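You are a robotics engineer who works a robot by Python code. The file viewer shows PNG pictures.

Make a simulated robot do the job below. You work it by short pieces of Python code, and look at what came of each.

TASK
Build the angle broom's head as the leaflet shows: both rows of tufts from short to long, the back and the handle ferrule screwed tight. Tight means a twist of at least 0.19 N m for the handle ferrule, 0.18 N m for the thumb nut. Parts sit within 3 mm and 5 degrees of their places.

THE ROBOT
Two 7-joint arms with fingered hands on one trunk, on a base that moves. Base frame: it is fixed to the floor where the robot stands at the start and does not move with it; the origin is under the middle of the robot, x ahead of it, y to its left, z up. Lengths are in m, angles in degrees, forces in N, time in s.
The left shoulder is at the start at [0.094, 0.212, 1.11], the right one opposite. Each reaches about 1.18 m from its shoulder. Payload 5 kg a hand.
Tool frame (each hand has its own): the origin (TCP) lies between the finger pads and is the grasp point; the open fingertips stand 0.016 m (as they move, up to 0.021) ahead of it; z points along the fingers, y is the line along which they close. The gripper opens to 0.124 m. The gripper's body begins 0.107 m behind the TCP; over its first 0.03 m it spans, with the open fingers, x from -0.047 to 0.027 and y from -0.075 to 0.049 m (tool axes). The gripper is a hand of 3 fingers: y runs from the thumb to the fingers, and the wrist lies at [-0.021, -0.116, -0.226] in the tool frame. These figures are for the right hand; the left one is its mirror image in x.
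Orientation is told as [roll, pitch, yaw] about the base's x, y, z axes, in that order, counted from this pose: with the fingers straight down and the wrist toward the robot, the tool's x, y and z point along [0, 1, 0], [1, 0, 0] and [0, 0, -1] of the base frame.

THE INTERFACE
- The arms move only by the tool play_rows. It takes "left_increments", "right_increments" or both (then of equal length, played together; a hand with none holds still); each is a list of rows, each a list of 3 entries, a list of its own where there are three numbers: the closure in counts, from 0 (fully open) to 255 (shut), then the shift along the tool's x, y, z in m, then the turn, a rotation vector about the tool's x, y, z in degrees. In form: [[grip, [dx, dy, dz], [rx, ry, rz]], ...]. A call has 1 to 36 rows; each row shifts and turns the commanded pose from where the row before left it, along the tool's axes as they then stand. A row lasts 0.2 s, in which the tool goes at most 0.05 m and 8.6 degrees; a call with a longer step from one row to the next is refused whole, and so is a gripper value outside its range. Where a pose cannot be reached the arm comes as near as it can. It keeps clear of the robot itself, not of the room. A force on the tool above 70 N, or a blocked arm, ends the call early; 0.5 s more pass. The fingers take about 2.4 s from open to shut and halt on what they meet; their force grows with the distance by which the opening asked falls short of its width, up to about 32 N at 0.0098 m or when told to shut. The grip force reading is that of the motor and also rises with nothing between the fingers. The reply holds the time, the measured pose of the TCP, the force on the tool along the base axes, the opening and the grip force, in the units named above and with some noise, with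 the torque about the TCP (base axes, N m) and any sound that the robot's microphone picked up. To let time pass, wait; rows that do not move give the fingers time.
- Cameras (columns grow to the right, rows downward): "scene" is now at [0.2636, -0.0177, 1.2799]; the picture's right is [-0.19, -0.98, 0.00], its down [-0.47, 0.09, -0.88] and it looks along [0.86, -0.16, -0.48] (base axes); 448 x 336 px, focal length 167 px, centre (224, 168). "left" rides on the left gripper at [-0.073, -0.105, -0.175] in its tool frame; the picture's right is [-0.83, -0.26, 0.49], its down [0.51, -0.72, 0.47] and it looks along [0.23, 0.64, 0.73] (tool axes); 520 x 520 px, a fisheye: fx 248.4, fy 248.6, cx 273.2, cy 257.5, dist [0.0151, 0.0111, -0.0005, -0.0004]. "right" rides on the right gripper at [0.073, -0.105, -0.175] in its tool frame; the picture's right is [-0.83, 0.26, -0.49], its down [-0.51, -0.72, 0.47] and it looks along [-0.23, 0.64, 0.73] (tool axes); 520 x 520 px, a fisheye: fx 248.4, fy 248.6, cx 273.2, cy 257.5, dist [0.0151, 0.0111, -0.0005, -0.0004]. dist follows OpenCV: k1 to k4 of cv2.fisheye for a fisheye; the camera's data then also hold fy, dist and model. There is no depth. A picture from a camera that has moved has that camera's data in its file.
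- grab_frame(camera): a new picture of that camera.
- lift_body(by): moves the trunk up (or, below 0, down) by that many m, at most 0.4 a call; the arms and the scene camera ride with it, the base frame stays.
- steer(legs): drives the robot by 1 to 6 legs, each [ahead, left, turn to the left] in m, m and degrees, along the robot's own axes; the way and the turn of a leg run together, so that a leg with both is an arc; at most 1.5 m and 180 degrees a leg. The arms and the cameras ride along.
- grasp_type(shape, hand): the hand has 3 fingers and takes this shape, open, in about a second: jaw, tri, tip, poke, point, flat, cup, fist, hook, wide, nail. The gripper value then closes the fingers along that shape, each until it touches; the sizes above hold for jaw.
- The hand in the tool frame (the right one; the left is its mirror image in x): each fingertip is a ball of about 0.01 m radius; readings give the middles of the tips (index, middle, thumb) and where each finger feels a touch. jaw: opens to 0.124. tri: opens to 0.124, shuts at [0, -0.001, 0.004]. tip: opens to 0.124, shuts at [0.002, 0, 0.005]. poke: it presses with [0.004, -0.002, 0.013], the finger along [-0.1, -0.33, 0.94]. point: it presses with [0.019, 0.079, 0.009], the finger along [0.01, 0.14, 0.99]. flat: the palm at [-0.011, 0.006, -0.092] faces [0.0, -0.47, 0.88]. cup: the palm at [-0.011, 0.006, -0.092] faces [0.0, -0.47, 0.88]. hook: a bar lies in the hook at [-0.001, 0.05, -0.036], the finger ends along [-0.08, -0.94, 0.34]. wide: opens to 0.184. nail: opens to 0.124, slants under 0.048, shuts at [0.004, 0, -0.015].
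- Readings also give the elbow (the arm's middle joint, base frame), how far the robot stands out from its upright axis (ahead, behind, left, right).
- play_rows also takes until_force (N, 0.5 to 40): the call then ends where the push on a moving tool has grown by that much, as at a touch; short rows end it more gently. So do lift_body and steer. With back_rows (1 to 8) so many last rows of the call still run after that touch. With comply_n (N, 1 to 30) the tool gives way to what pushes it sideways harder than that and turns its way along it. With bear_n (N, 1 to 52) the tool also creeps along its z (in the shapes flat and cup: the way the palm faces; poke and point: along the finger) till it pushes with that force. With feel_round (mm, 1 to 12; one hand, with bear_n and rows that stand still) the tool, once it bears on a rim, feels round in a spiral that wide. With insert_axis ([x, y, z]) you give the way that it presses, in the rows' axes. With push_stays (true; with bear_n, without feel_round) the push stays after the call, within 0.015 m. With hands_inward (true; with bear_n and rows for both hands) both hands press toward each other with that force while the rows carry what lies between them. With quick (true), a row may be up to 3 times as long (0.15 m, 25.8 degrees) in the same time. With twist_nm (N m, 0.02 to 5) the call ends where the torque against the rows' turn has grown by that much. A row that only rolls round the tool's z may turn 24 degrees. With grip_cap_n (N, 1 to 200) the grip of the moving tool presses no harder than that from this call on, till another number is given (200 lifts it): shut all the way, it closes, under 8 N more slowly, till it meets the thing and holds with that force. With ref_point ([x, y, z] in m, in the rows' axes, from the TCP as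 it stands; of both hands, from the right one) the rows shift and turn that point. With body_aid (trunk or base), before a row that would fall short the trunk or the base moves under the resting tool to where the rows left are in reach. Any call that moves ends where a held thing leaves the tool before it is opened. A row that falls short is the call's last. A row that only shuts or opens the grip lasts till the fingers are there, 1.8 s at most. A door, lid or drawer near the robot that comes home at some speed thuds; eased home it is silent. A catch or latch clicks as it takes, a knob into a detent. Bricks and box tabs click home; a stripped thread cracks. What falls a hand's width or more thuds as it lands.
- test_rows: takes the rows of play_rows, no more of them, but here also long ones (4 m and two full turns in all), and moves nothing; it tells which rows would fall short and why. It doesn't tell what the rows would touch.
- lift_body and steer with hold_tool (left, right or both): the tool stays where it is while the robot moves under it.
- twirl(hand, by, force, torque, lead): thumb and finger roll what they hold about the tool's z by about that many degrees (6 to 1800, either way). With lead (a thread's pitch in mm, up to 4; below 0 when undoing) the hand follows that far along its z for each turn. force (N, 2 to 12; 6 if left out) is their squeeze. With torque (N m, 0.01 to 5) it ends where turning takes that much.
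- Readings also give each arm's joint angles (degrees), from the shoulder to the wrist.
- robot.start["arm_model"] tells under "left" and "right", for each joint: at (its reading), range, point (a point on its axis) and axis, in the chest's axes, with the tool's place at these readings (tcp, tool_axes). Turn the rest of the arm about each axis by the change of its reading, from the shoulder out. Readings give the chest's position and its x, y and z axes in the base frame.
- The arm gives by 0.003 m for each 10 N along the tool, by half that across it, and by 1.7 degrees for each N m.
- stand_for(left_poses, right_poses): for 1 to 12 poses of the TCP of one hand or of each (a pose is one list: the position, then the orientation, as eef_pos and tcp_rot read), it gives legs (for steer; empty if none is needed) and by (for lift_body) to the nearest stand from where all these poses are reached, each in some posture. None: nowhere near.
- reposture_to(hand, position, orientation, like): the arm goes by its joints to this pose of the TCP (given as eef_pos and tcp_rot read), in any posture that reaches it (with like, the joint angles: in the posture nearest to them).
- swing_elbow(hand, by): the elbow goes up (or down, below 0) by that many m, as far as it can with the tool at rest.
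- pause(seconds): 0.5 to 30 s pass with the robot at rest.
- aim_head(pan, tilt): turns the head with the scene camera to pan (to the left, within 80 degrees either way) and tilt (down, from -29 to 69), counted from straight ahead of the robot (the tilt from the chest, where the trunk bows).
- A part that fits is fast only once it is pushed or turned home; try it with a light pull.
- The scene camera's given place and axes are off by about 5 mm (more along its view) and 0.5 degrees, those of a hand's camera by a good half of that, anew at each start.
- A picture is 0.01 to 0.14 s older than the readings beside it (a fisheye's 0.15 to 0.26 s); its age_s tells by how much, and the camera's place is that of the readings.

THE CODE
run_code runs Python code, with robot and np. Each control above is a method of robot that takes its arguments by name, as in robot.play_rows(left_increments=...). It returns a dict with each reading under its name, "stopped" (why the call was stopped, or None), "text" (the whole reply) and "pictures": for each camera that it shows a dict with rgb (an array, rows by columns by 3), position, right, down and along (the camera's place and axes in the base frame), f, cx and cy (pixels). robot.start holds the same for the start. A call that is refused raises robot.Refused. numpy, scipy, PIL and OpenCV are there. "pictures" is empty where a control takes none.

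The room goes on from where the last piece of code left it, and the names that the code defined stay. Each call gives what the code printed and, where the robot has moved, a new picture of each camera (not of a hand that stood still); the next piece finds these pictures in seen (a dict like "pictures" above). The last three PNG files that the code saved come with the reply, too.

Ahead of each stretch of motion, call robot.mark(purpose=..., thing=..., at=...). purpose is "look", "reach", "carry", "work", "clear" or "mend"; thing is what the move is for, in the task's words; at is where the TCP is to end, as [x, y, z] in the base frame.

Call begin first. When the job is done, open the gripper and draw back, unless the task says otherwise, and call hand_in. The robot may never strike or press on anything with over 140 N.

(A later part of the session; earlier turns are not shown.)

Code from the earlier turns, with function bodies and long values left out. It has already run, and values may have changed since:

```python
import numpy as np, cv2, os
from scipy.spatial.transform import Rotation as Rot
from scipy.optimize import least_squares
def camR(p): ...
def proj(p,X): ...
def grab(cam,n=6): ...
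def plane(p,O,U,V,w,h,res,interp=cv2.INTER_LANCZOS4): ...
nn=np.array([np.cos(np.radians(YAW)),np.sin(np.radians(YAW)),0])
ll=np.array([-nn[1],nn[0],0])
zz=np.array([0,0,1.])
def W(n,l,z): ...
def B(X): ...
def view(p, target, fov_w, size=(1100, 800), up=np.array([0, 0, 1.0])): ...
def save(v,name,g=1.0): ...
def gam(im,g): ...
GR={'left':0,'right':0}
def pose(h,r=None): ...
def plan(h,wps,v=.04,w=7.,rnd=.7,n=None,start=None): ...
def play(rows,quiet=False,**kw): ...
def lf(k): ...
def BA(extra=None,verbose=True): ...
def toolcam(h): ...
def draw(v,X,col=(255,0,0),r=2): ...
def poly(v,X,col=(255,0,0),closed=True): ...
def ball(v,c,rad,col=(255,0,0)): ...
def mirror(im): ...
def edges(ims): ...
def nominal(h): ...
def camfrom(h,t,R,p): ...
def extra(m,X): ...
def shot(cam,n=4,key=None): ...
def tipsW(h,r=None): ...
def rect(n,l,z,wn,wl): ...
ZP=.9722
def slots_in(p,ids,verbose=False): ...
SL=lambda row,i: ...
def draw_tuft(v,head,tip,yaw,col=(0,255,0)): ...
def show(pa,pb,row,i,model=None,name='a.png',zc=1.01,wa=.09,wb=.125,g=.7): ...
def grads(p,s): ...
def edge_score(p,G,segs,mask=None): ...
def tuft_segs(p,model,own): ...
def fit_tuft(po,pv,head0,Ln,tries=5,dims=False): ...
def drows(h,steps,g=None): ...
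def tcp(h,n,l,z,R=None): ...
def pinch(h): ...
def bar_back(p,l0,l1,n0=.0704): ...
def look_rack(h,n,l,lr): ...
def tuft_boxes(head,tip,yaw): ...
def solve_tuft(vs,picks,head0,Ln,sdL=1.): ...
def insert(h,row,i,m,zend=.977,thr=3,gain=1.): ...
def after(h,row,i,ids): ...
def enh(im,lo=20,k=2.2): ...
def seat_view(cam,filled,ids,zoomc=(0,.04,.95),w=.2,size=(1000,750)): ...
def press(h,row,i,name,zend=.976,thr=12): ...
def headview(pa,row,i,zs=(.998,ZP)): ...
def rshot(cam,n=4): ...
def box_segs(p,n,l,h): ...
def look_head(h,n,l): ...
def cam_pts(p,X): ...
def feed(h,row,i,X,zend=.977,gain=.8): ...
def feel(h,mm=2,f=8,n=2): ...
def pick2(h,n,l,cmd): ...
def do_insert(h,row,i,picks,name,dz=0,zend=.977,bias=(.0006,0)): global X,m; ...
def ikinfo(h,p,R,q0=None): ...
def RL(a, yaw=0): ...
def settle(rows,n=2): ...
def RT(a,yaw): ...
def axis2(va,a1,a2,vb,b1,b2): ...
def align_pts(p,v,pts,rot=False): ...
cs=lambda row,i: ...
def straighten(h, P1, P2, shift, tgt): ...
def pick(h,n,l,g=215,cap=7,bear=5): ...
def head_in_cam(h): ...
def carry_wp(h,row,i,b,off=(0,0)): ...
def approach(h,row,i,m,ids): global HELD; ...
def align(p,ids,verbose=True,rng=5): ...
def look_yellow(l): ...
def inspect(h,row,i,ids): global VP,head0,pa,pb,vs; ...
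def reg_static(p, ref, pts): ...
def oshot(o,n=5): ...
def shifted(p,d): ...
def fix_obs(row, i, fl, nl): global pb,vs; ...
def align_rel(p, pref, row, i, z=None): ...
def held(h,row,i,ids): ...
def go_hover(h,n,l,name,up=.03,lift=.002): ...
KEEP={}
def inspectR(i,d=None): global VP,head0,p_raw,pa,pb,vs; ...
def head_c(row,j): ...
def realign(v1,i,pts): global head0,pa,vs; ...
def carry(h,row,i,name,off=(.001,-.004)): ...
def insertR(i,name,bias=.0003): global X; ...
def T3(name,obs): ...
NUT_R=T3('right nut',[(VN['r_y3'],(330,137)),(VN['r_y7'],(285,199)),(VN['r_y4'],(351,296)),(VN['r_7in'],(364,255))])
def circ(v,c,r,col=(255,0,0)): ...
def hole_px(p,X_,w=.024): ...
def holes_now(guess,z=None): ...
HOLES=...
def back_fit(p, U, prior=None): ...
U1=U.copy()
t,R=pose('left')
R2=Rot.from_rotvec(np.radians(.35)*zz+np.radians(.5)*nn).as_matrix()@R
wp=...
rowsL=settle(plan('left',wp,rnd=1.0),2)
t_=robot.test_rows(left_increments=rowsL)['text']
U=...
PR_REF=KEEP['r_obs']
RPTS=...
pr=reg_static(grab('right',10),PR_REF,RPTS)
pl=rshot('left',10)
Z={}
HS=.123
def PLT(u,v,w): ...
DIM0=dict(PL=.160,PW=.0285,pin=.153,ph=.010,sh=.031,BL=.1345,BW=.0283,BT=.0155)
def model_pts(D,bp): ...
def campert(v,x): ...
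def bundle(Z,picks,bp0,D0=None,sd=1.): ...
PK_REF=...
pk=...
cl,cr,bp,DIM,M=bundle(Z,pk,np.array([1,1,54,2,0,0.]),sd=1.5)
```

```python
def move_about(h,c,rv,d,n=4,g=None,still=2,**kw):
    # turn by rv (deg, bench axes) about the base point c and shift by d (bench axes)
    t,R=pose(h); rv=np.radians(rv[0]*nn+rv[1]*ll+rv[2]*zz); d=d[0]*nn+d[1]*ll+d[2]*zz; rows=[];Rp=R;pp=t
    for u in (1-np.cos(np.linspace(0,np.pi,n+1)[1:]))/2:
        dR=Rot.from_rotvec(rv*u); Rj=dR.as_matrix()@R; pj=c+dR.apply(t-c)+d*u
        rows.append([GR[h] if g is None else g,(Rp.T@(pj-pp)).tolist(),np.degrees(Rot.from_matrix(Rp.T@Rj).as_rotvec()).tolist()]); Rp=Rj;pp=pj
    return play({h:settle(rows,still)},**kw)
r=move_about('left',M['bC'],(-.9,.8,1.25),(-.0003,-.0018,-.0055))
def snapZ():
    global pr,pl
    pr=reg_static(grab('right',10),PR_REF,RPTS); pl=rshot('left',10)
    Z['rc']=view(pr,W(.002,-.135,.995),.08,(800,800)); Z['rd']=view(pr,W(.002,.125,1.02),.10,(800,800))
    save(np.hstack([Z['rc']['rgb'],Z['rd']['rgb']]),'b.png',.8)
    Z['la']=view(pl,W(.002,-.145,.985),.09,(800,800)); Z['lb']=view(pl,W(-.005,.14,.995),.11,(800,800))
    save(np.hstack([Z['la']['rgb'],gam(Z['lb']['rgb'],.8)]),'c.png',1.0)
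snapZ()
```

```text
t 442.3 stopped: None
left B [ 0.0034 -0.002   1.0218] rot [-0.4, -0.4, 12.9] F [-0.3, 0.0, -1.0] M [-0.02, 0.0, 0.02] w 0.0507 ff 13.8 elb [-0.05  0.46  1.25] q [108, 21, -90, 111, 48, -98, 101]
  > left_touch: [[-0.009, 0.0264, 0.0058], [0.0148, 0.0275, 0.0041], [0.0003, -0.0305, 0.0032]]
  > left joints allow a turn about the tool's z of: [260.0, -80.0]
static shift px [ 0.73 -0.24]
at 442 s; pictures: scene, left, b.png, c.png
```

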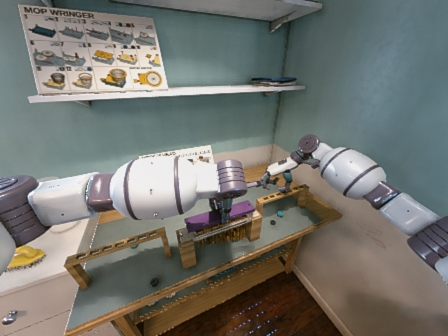

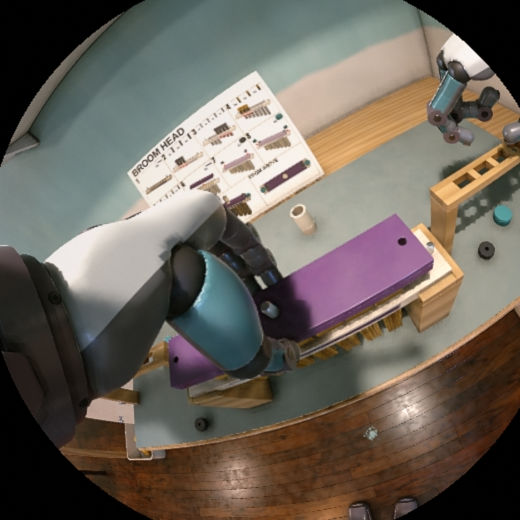

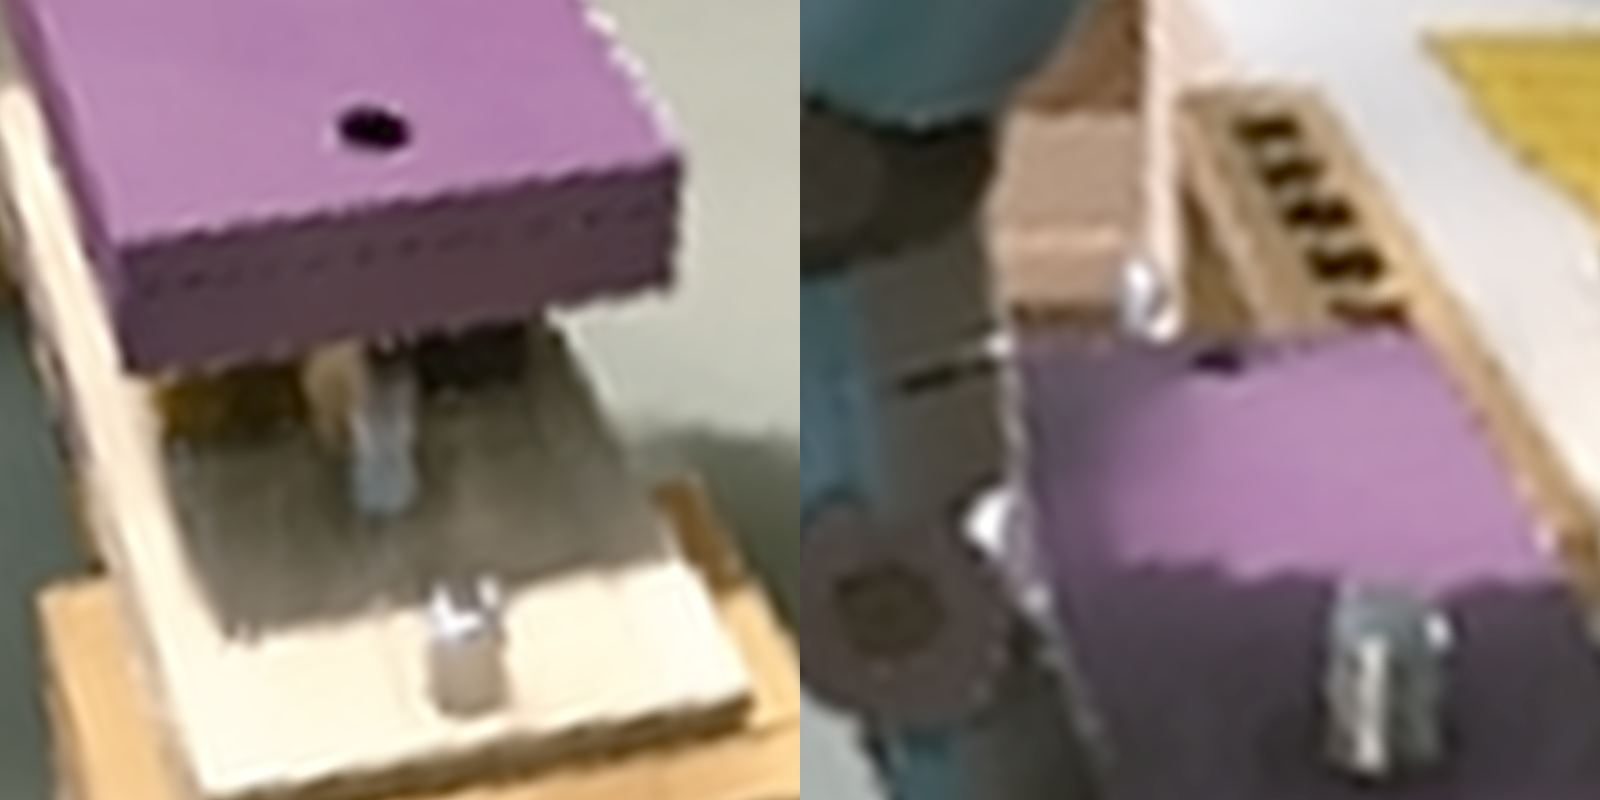

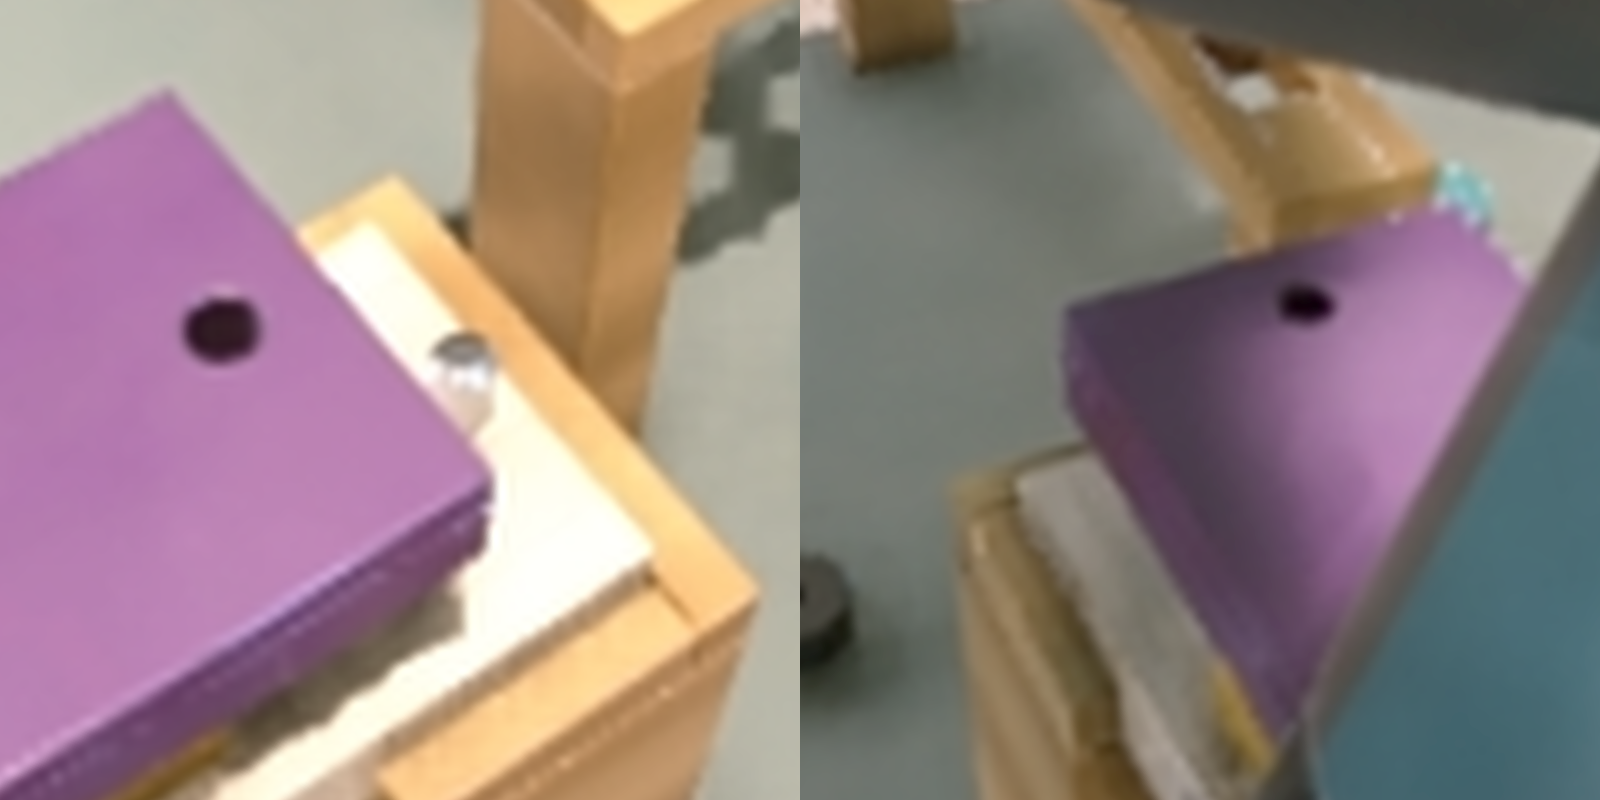

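```python
pk=dict(PK_REF,rc=[('hR',(373,129),3),('bNR',(118,246),5),('bFR',(686,157),5),('bNRb',(127,376),5),('bFRb',(676,289),5),('pFR',(750,696),6),('qRt',(464,610),6),('sRb',(385,498),6)],
 rd=[('hL',(418,361),4),('bNL',(204,349),10),('bFL',(618,330),8)],
 la=[('hR',(221,330),2),('bFR',(170,87),3),('bNR',(495,484),4),('bNRb',(486,553),6),('pFR',(368,218),4),('pNR',(656,552),4),('qRt',(464,358),4)],
 lb=[('hL',(506,304),3),('bNL',(266,310),4),('bNLb',(266,404),6),('bFL',(655,200),6),('pNL',(214,478),5)])
cl,cr,bp,DIM2,M=bundle(Z,pk,bp,D0=DIM,sd=.5)
```

```text
ra [('pNR', [2, -8]), ('pFR', [6, -3]), ('sRb', [-4, 7]), ('sRt', [-1, -2]), ('qRt', [2, -1]), ('qRb', [-5, 3])]
rb [('sLt', [2, 4]), ('sLb', [-3, 0]), ('pNL', [0, -8]), ('pFL', [2, -3]), ('qLt', [10, -11])]
rc [('hR', [0, 3]), ('bNR', [-2, -2]), ('bFR', [-1, -2]), ('bNRb', [-1, 2]), ('bFRb', [-2, -3]), ('pFR', [5, -6]), ('qRt', [3, 2]), ('sRb', [-4, 3])]
rd [('hL', [1, 4]), ('bNL', [-17, -4]), ('bFL', [6, -2])]
la [('hR', [0, 1]), ('bFR', [0, 0]), ('bNR', [-2, -6]), ('bNRb', [-1, 1]), ('pFR', [5, 4]), ('pNR', [0, -2]), ('qRt', [-2, 3])]
lb [('hL', [0, 0]), ('bNL', [-2, -1]), ('bNLb', [4, -2]), ('bFL', [1, -3]), ('pNL', [0, 2])]
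cl [ 0.64 -0.91  1.27  0.36  0.56 -0.46] cr [-3.28  0.71 -0.32 -0.1  -0.18 -0.13]
{'PL': np.float64(161.6), 'PW': np.float64(28.0), 'pin': np.float64(154.4), 'ph': np.float64(11.0), 'sh': np.float64(29.6), 'BL': np.float64(134.8), 'BW': np.float64(27.8), 'BT': np.float64(15.7)}
back u,v,w,tilt,pitch,yaw [-0.99 -0.65 49.88  1.11 -0.39 -0.15]
R hole bottom minus stud top (n,l,z) [-0.9 -0.7  2.2]
L hole bottom minus stud top (n,l,z) [-0.2 -0.7  6.9]
at 442 s; pictures: none, as the robot has not moved
```

```python
robot.mark(purpose='work',thing='the back',at=W(.003,0,.995).tolist())
p_=rshot('left',2); _,U1=holes_now(p_['position']+HOLES@camR(p_).T)
r=play({'left':drows('left',[(.0005,.0004,-.0005),(0,0,-.0012),(0,0,-.0012),(0,0,-.0012),(0,0,-.0012),(0,0,0),(0,0,0)])},until_force=2)
print(r.get('left_mean force'))
p_=rshot('left',2); _,U=holes_now(p_['position']+HOLES@camR(p_).T); print(U-U1)
snapZ()
```

```text
t 443.9 stopped: None
left B [ 0.0037 -0.0001  1.0156] rot [-0.4, -0.5, 12.9] F [0.3, 0.2, -1.2] M [0.02, 0.04, -0.02] w 0.0505 ff 13.8 elb [-0.05  0.46  1.25] q [107, 21, -91, 111, 48, -97, 101]
  > left_touch: [[-0.0088, 0.0274, 0.006], [0.0149, 0.0273, 0.0038], [-0.0005, -0.0292, 0.0029]]
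  > left joints allow a turn about the tool's z of: [260.0, -80.0]
[0.22, -0.11, -1.16]
[[ 1.4195  0.4926]
 [-0.664  -2.1167]]
static shift px [ 0.76 -0.3 ]
at 444 s; pictures: scene, left, b.png, c.png
```

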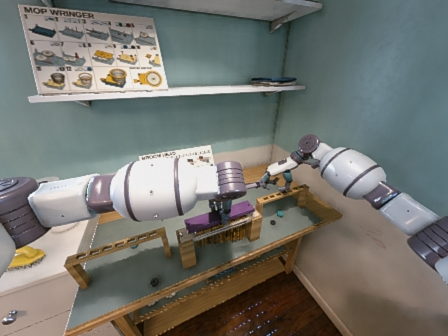

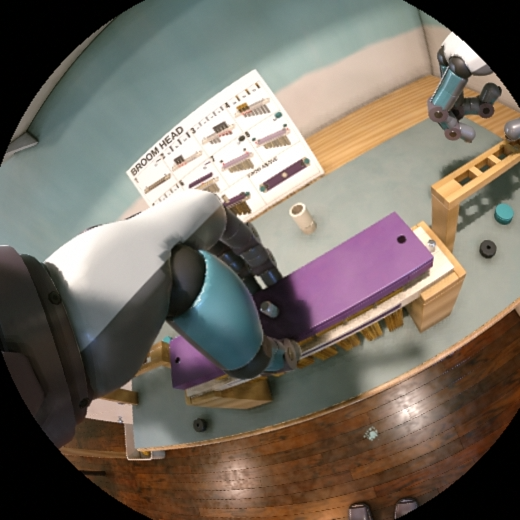

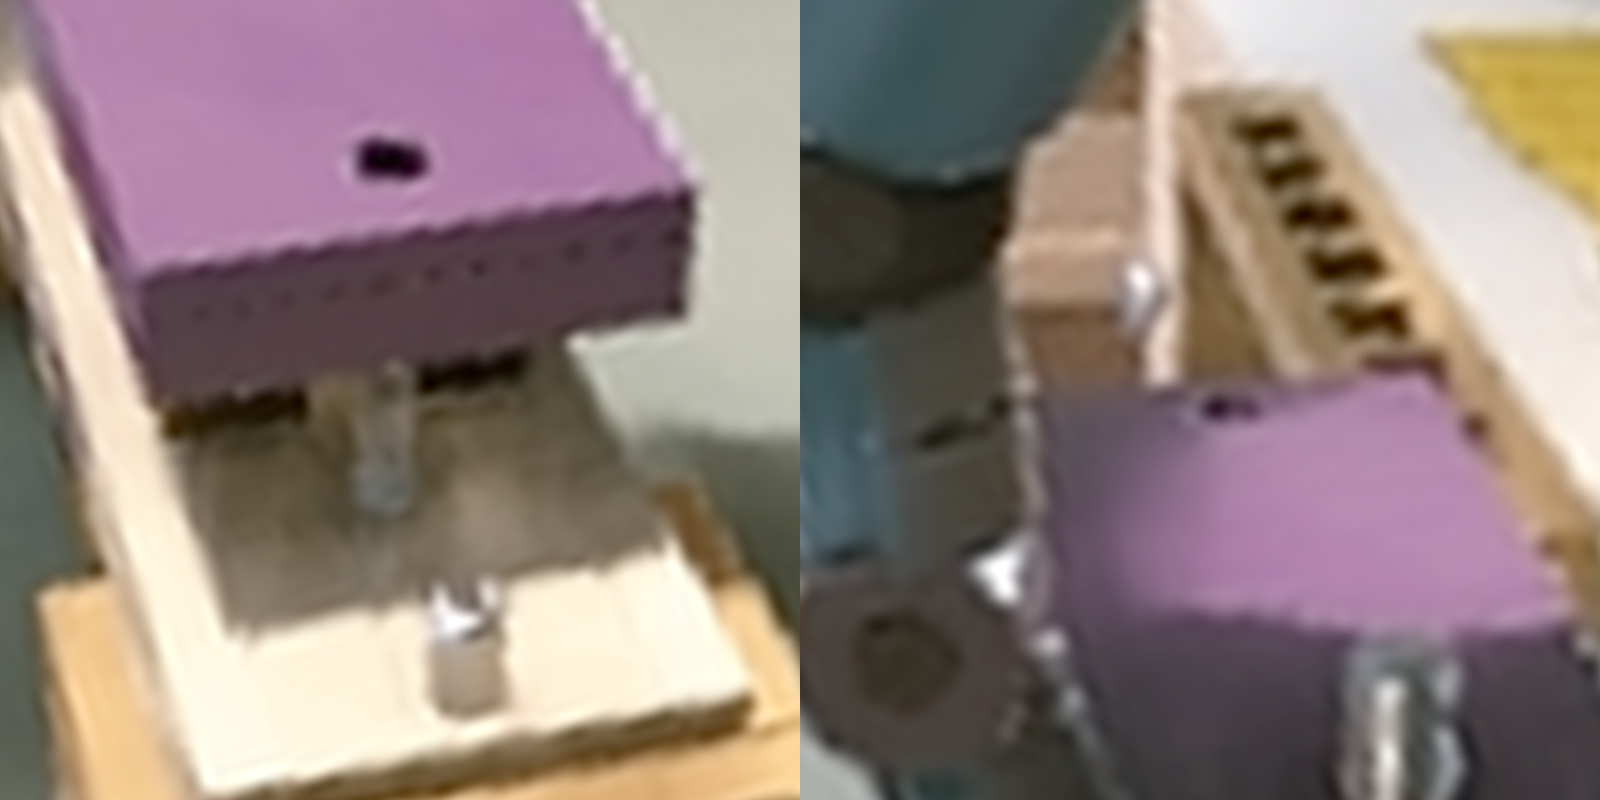

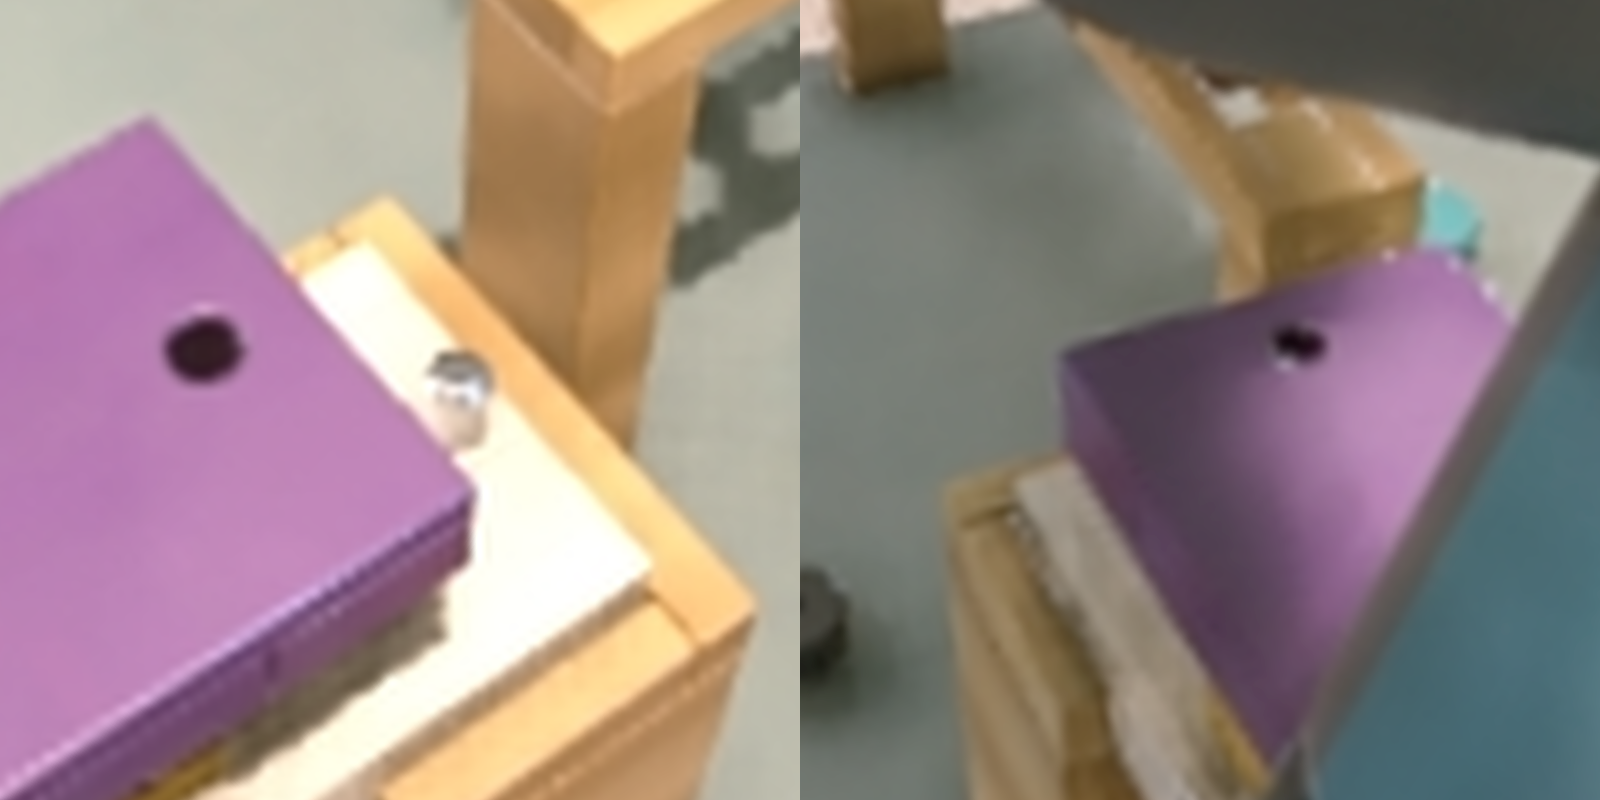

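```python
pk=dict(PK_REF,rc=[('hR',(391,160),3),('bNR',(138,279),5),('bFR',(700,190),5),('bNRb',(146,406),5),('bFRb',(690,320),5),('pFR',(750,696),6),('qRt',(464,610),6),('sRb',(385,498),6)],
 rd=[('hL',(432,407),4),('bNL',(210,398),10),('bFL',(632,376),8)],
 la=[('hR',(204,349),2),('bFR',(150,114),3),('bNR',(477,494),4),('bNRb',(468,562),6),('pFR',(362,239),4),('pNR',(653,570),4),('qRt',(459,378),4),('qRb',(461,426),6)],
 lb=[('hL',(498,344),3),('bNL',(262,355),4),('bNLb',(264,448),6),('bFL',(640,242),6),('pNL',(212,482),5)])
cl,cr,bp,DIM2,M=bundle(Z,pk,bp,D0=DIM,sd=.5)
```

```text
ra [('pNR', [1, -7]), ('pFR', [4, -3]), ('sRb', [-4, 8]), ('sRt', [-2, -1]), ('qRt', [0, 1]), ('qRb', [-6, 4])]
rb [('sLt', [5, 3]), ('sLb', [1, -2]), ('pNL', [5, -9]), ('pFL', [6, -5]), ('qLt', [14, -13])]
rc [('hR', [2, 3]), ('bNR', [0, -5]), ('bFR', [1, -6]), ('bNRb', [2, 2]), ('bFRb', [1, -5]), ('pFR', [3, -5]), ('qRt', [2, 4]), ('sRb', [-5, 3])]
rd [('hL', [-4, 6]), ('bNL', [-14, -5]), ('bFL', [0, 0])]
la [('hR', [1, 2]), ('bFR', [0, 0]), ('bNR', [-2, -4]), ('bNRb', [3, 5]), ('pFR', [3, 3]), ('pNR', [-1, -6]), ('qRt', [-3, 0]), ('qRb', [-6, 0])]
lb [('hL', [1, 1]), ('bNL', [0, -5]), ('bNLb', [4, -4]), ('bFL', [5, -1]), ('pNL', [-7, 5])]
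cl [ 1.25 -2.98  1.89  0.6   0.38 -0.46] cr [-2.35  0.81  0.49 -0.21 -0.05 -0.02]
{'PL': np.float64(161.5), 'PW': np.float64(28.0), 'pin': np.float64(154.4), 'ph': np.float64(10.9), 'sh': np.float64(29.7), 'BL': np.float64(134.8), 'BW': np.float64(27.9), 'BT': np.float64(15.9)}
back u,v,w,tilt,pitch,yaw [-0.97  0.83 44.81  0.48 -0.12  0.14]
R hole bottom minus stud top (n,l,z) [ 1.2 -0.8 -1.8]
L hole bottom minus stud top (n,l,z) [ 0.5 -0.8  0.3]
at 444 s; pictures: none, as the robot has not moved
```

```python
r=play({'left':drows('left',[(-.0006,.0005,-.0005)]+[(0,0,-.0015)]*6+[(0,0,0),(0,0,0)])},until_force=2.5)
print(r.get('left_mean force'))
p_=rshot('left',2); U1=U; _,U=holes_now(p_['position']+HOLES@camR(p_).T); print(U-U1)
snapZ()
```

```text
t 445.9 stopped: None
left B [0.0025 0.0002 1.0066] rot [-0.1, -0.2, 13.2] F [0.7, 0.3, -0.7] M [0.0, 0.0, -0.09] w 0.0504 ff 13.6 elb [-0.05  0.46  1.24] q [107, 21, -92, 111, 48, -97, 102]
  > left_touch: [[-0.01, 0.0269, 0.0048], [0.0144, 0.027, 0.0043], [-0.0001, -0.0288, 0.0037]]
  > left joints allow a turn about the tool's z of: [260.0, -80.0]
[0.99, 0.08, -1.04]
[[-1.3711 -1.7532]
 [ 1.0078  1.2201]]
static shift px [ 0.59 -0.31]
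at 446 s; pictures: scene, left, b.png, c.png
```

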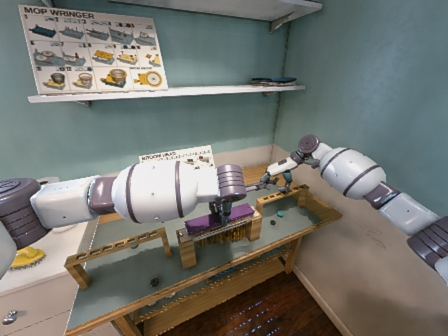

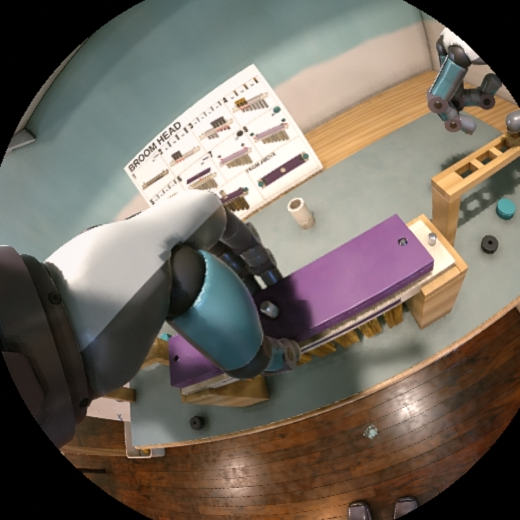

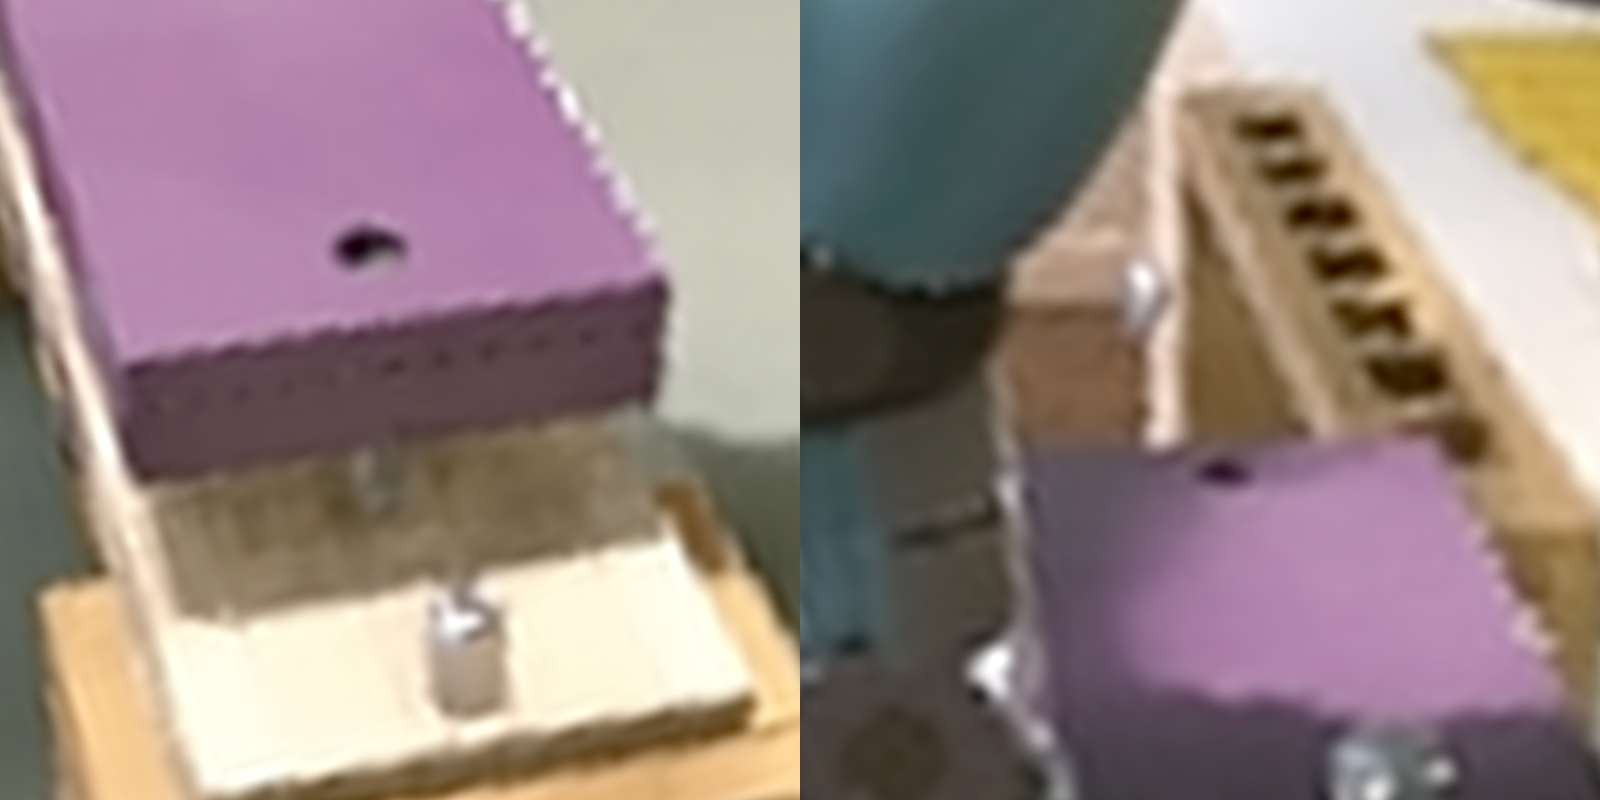

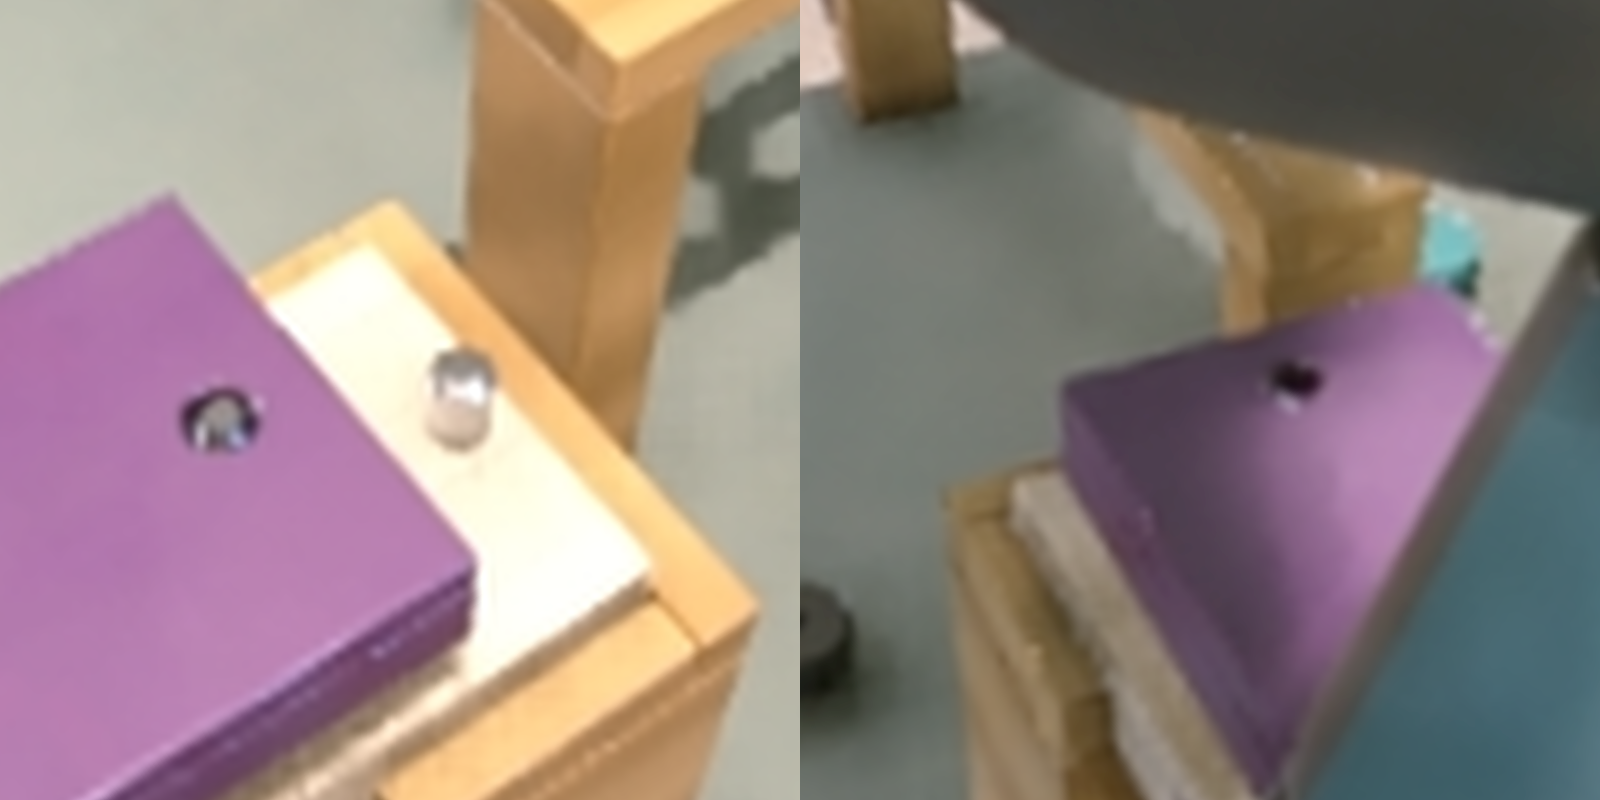

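```python
r=play({'left':drows('left',[(.0007,0,-.003),(0,0,-.003),(0,0,-.003)]+[(0,0,-.002)]*8)},until_force=4)
print(r['left_fingertips'])
snapZ()
```

```text
t 448.4 stopped: stopped in row 10 (left hand): the force on the tool changed by as much as was asked; the commanded pose now lies on the row's line, as far along as the tool got
left B [0.0046 0.0006 0.9881] rot [-0.2, -0.2, 13.2] F [-0.3, -0.1, 0.2] M [0.05, -0.06, -0.05] w 0.0504 ff 13.9 elb [-0.05  0.46  1.23] q [105, 21, -92, 110, 46, -96, 102]
  > left_touch: [[-0.0088, 0.0263, 0.0054], [0.0144, 0.027, 0.004], [0.0004, -0.0286, 0.0033]]
  > left joints allow a turn about the tool's z of: [260.0, -80.0]
  > stopped in row 10 (left hand): the force on the tool changed by as much as was asked; the commanded pose now lies on the row's line, as far along as the tool got
[[-0.0091, 0.0326, 0.0046], [0.0151, 0.0337, 0.005], [0.0004, -0.0367, 0.0031]]
static shift px [ 1.06 -0.36]
at 448 s; pictures: scene, left, b.png, c.png
```

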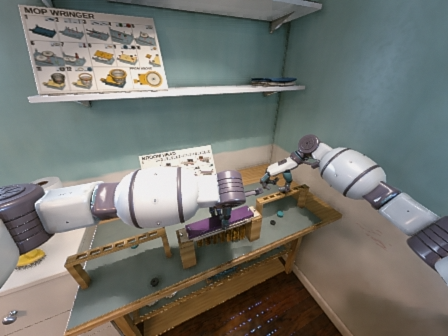

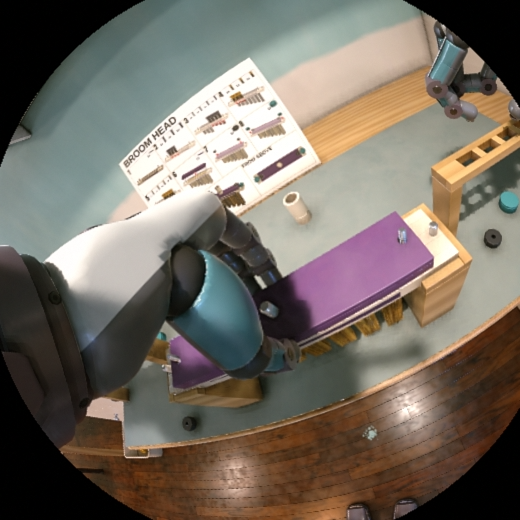

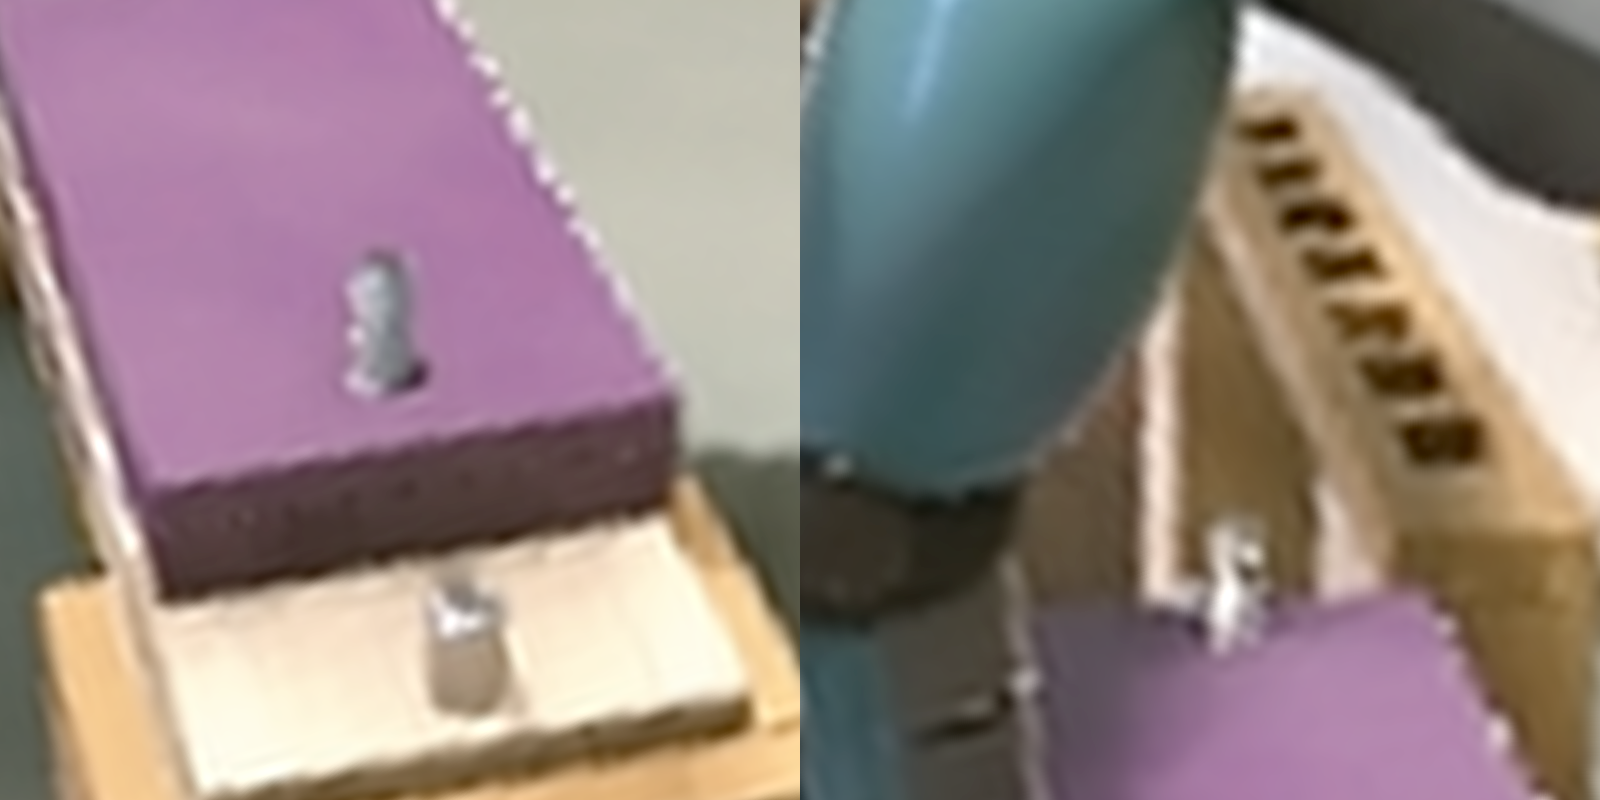

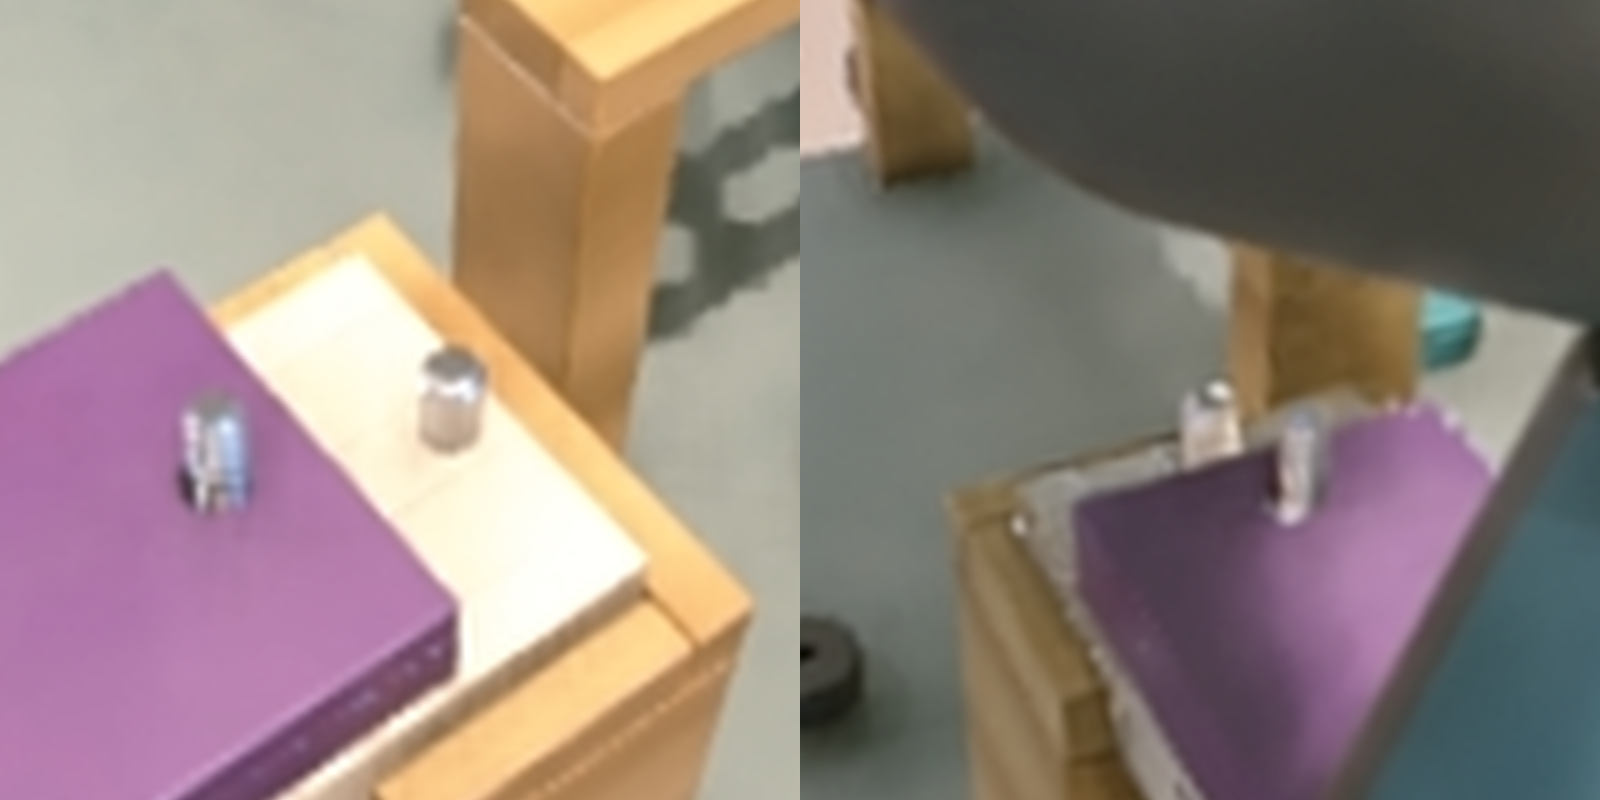

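```python
KEEP['l_seat']=pl; KEEP['r_seat']=pr
plc=campert(pl,np.array([1.25,-2.0,1.5,.4,.45,-.45])); prc=campert(pr,cr)
a=view(pl,W(.03,-.29,.90),.30,(900,900)); b_=view(pr,W(.03,-.29,.90),.22,(900,900))
VK={'l':a,'r':b_}
save(np.hstack([a['rgb'],b_['rgb']]),'a.png',.85)
# side profile of the left hand in its own y-z plane, from the right camera and the head camera
t,R=pose('left'); res=.0004
im=plane(pr,t+R@np.array([-.0,-.2,-.30]),R[:,1],R[:,2],.32,.33,res)
for y in np.arange(-.2,.12,.02): c=int((y+.2)/res); cv2.line(im,(c,0),(c,im.shape[0]),(0,255,255),1); cv2.putText(im,'%.2f'%y,(c+1,12),0,.35,(255,0,0),1)
for z in np.arange(-.3,.03,.02): c=int((z+.3)/res); cv2.line(im,(0,c),(im.shape[1],c),(0,255,255),1); cv2.putText(im,'%.2f'%z,(1,c-1),0,.35,(255,0,0),1)
save(im,'b.png',.8)
ps=shot('scene',10); save(view(ps,W(0,0,1.1),.7,(1200,900)),'c.png',.8)
```

```text
at 448 s; pictures: a.png, b.png, c.png
```

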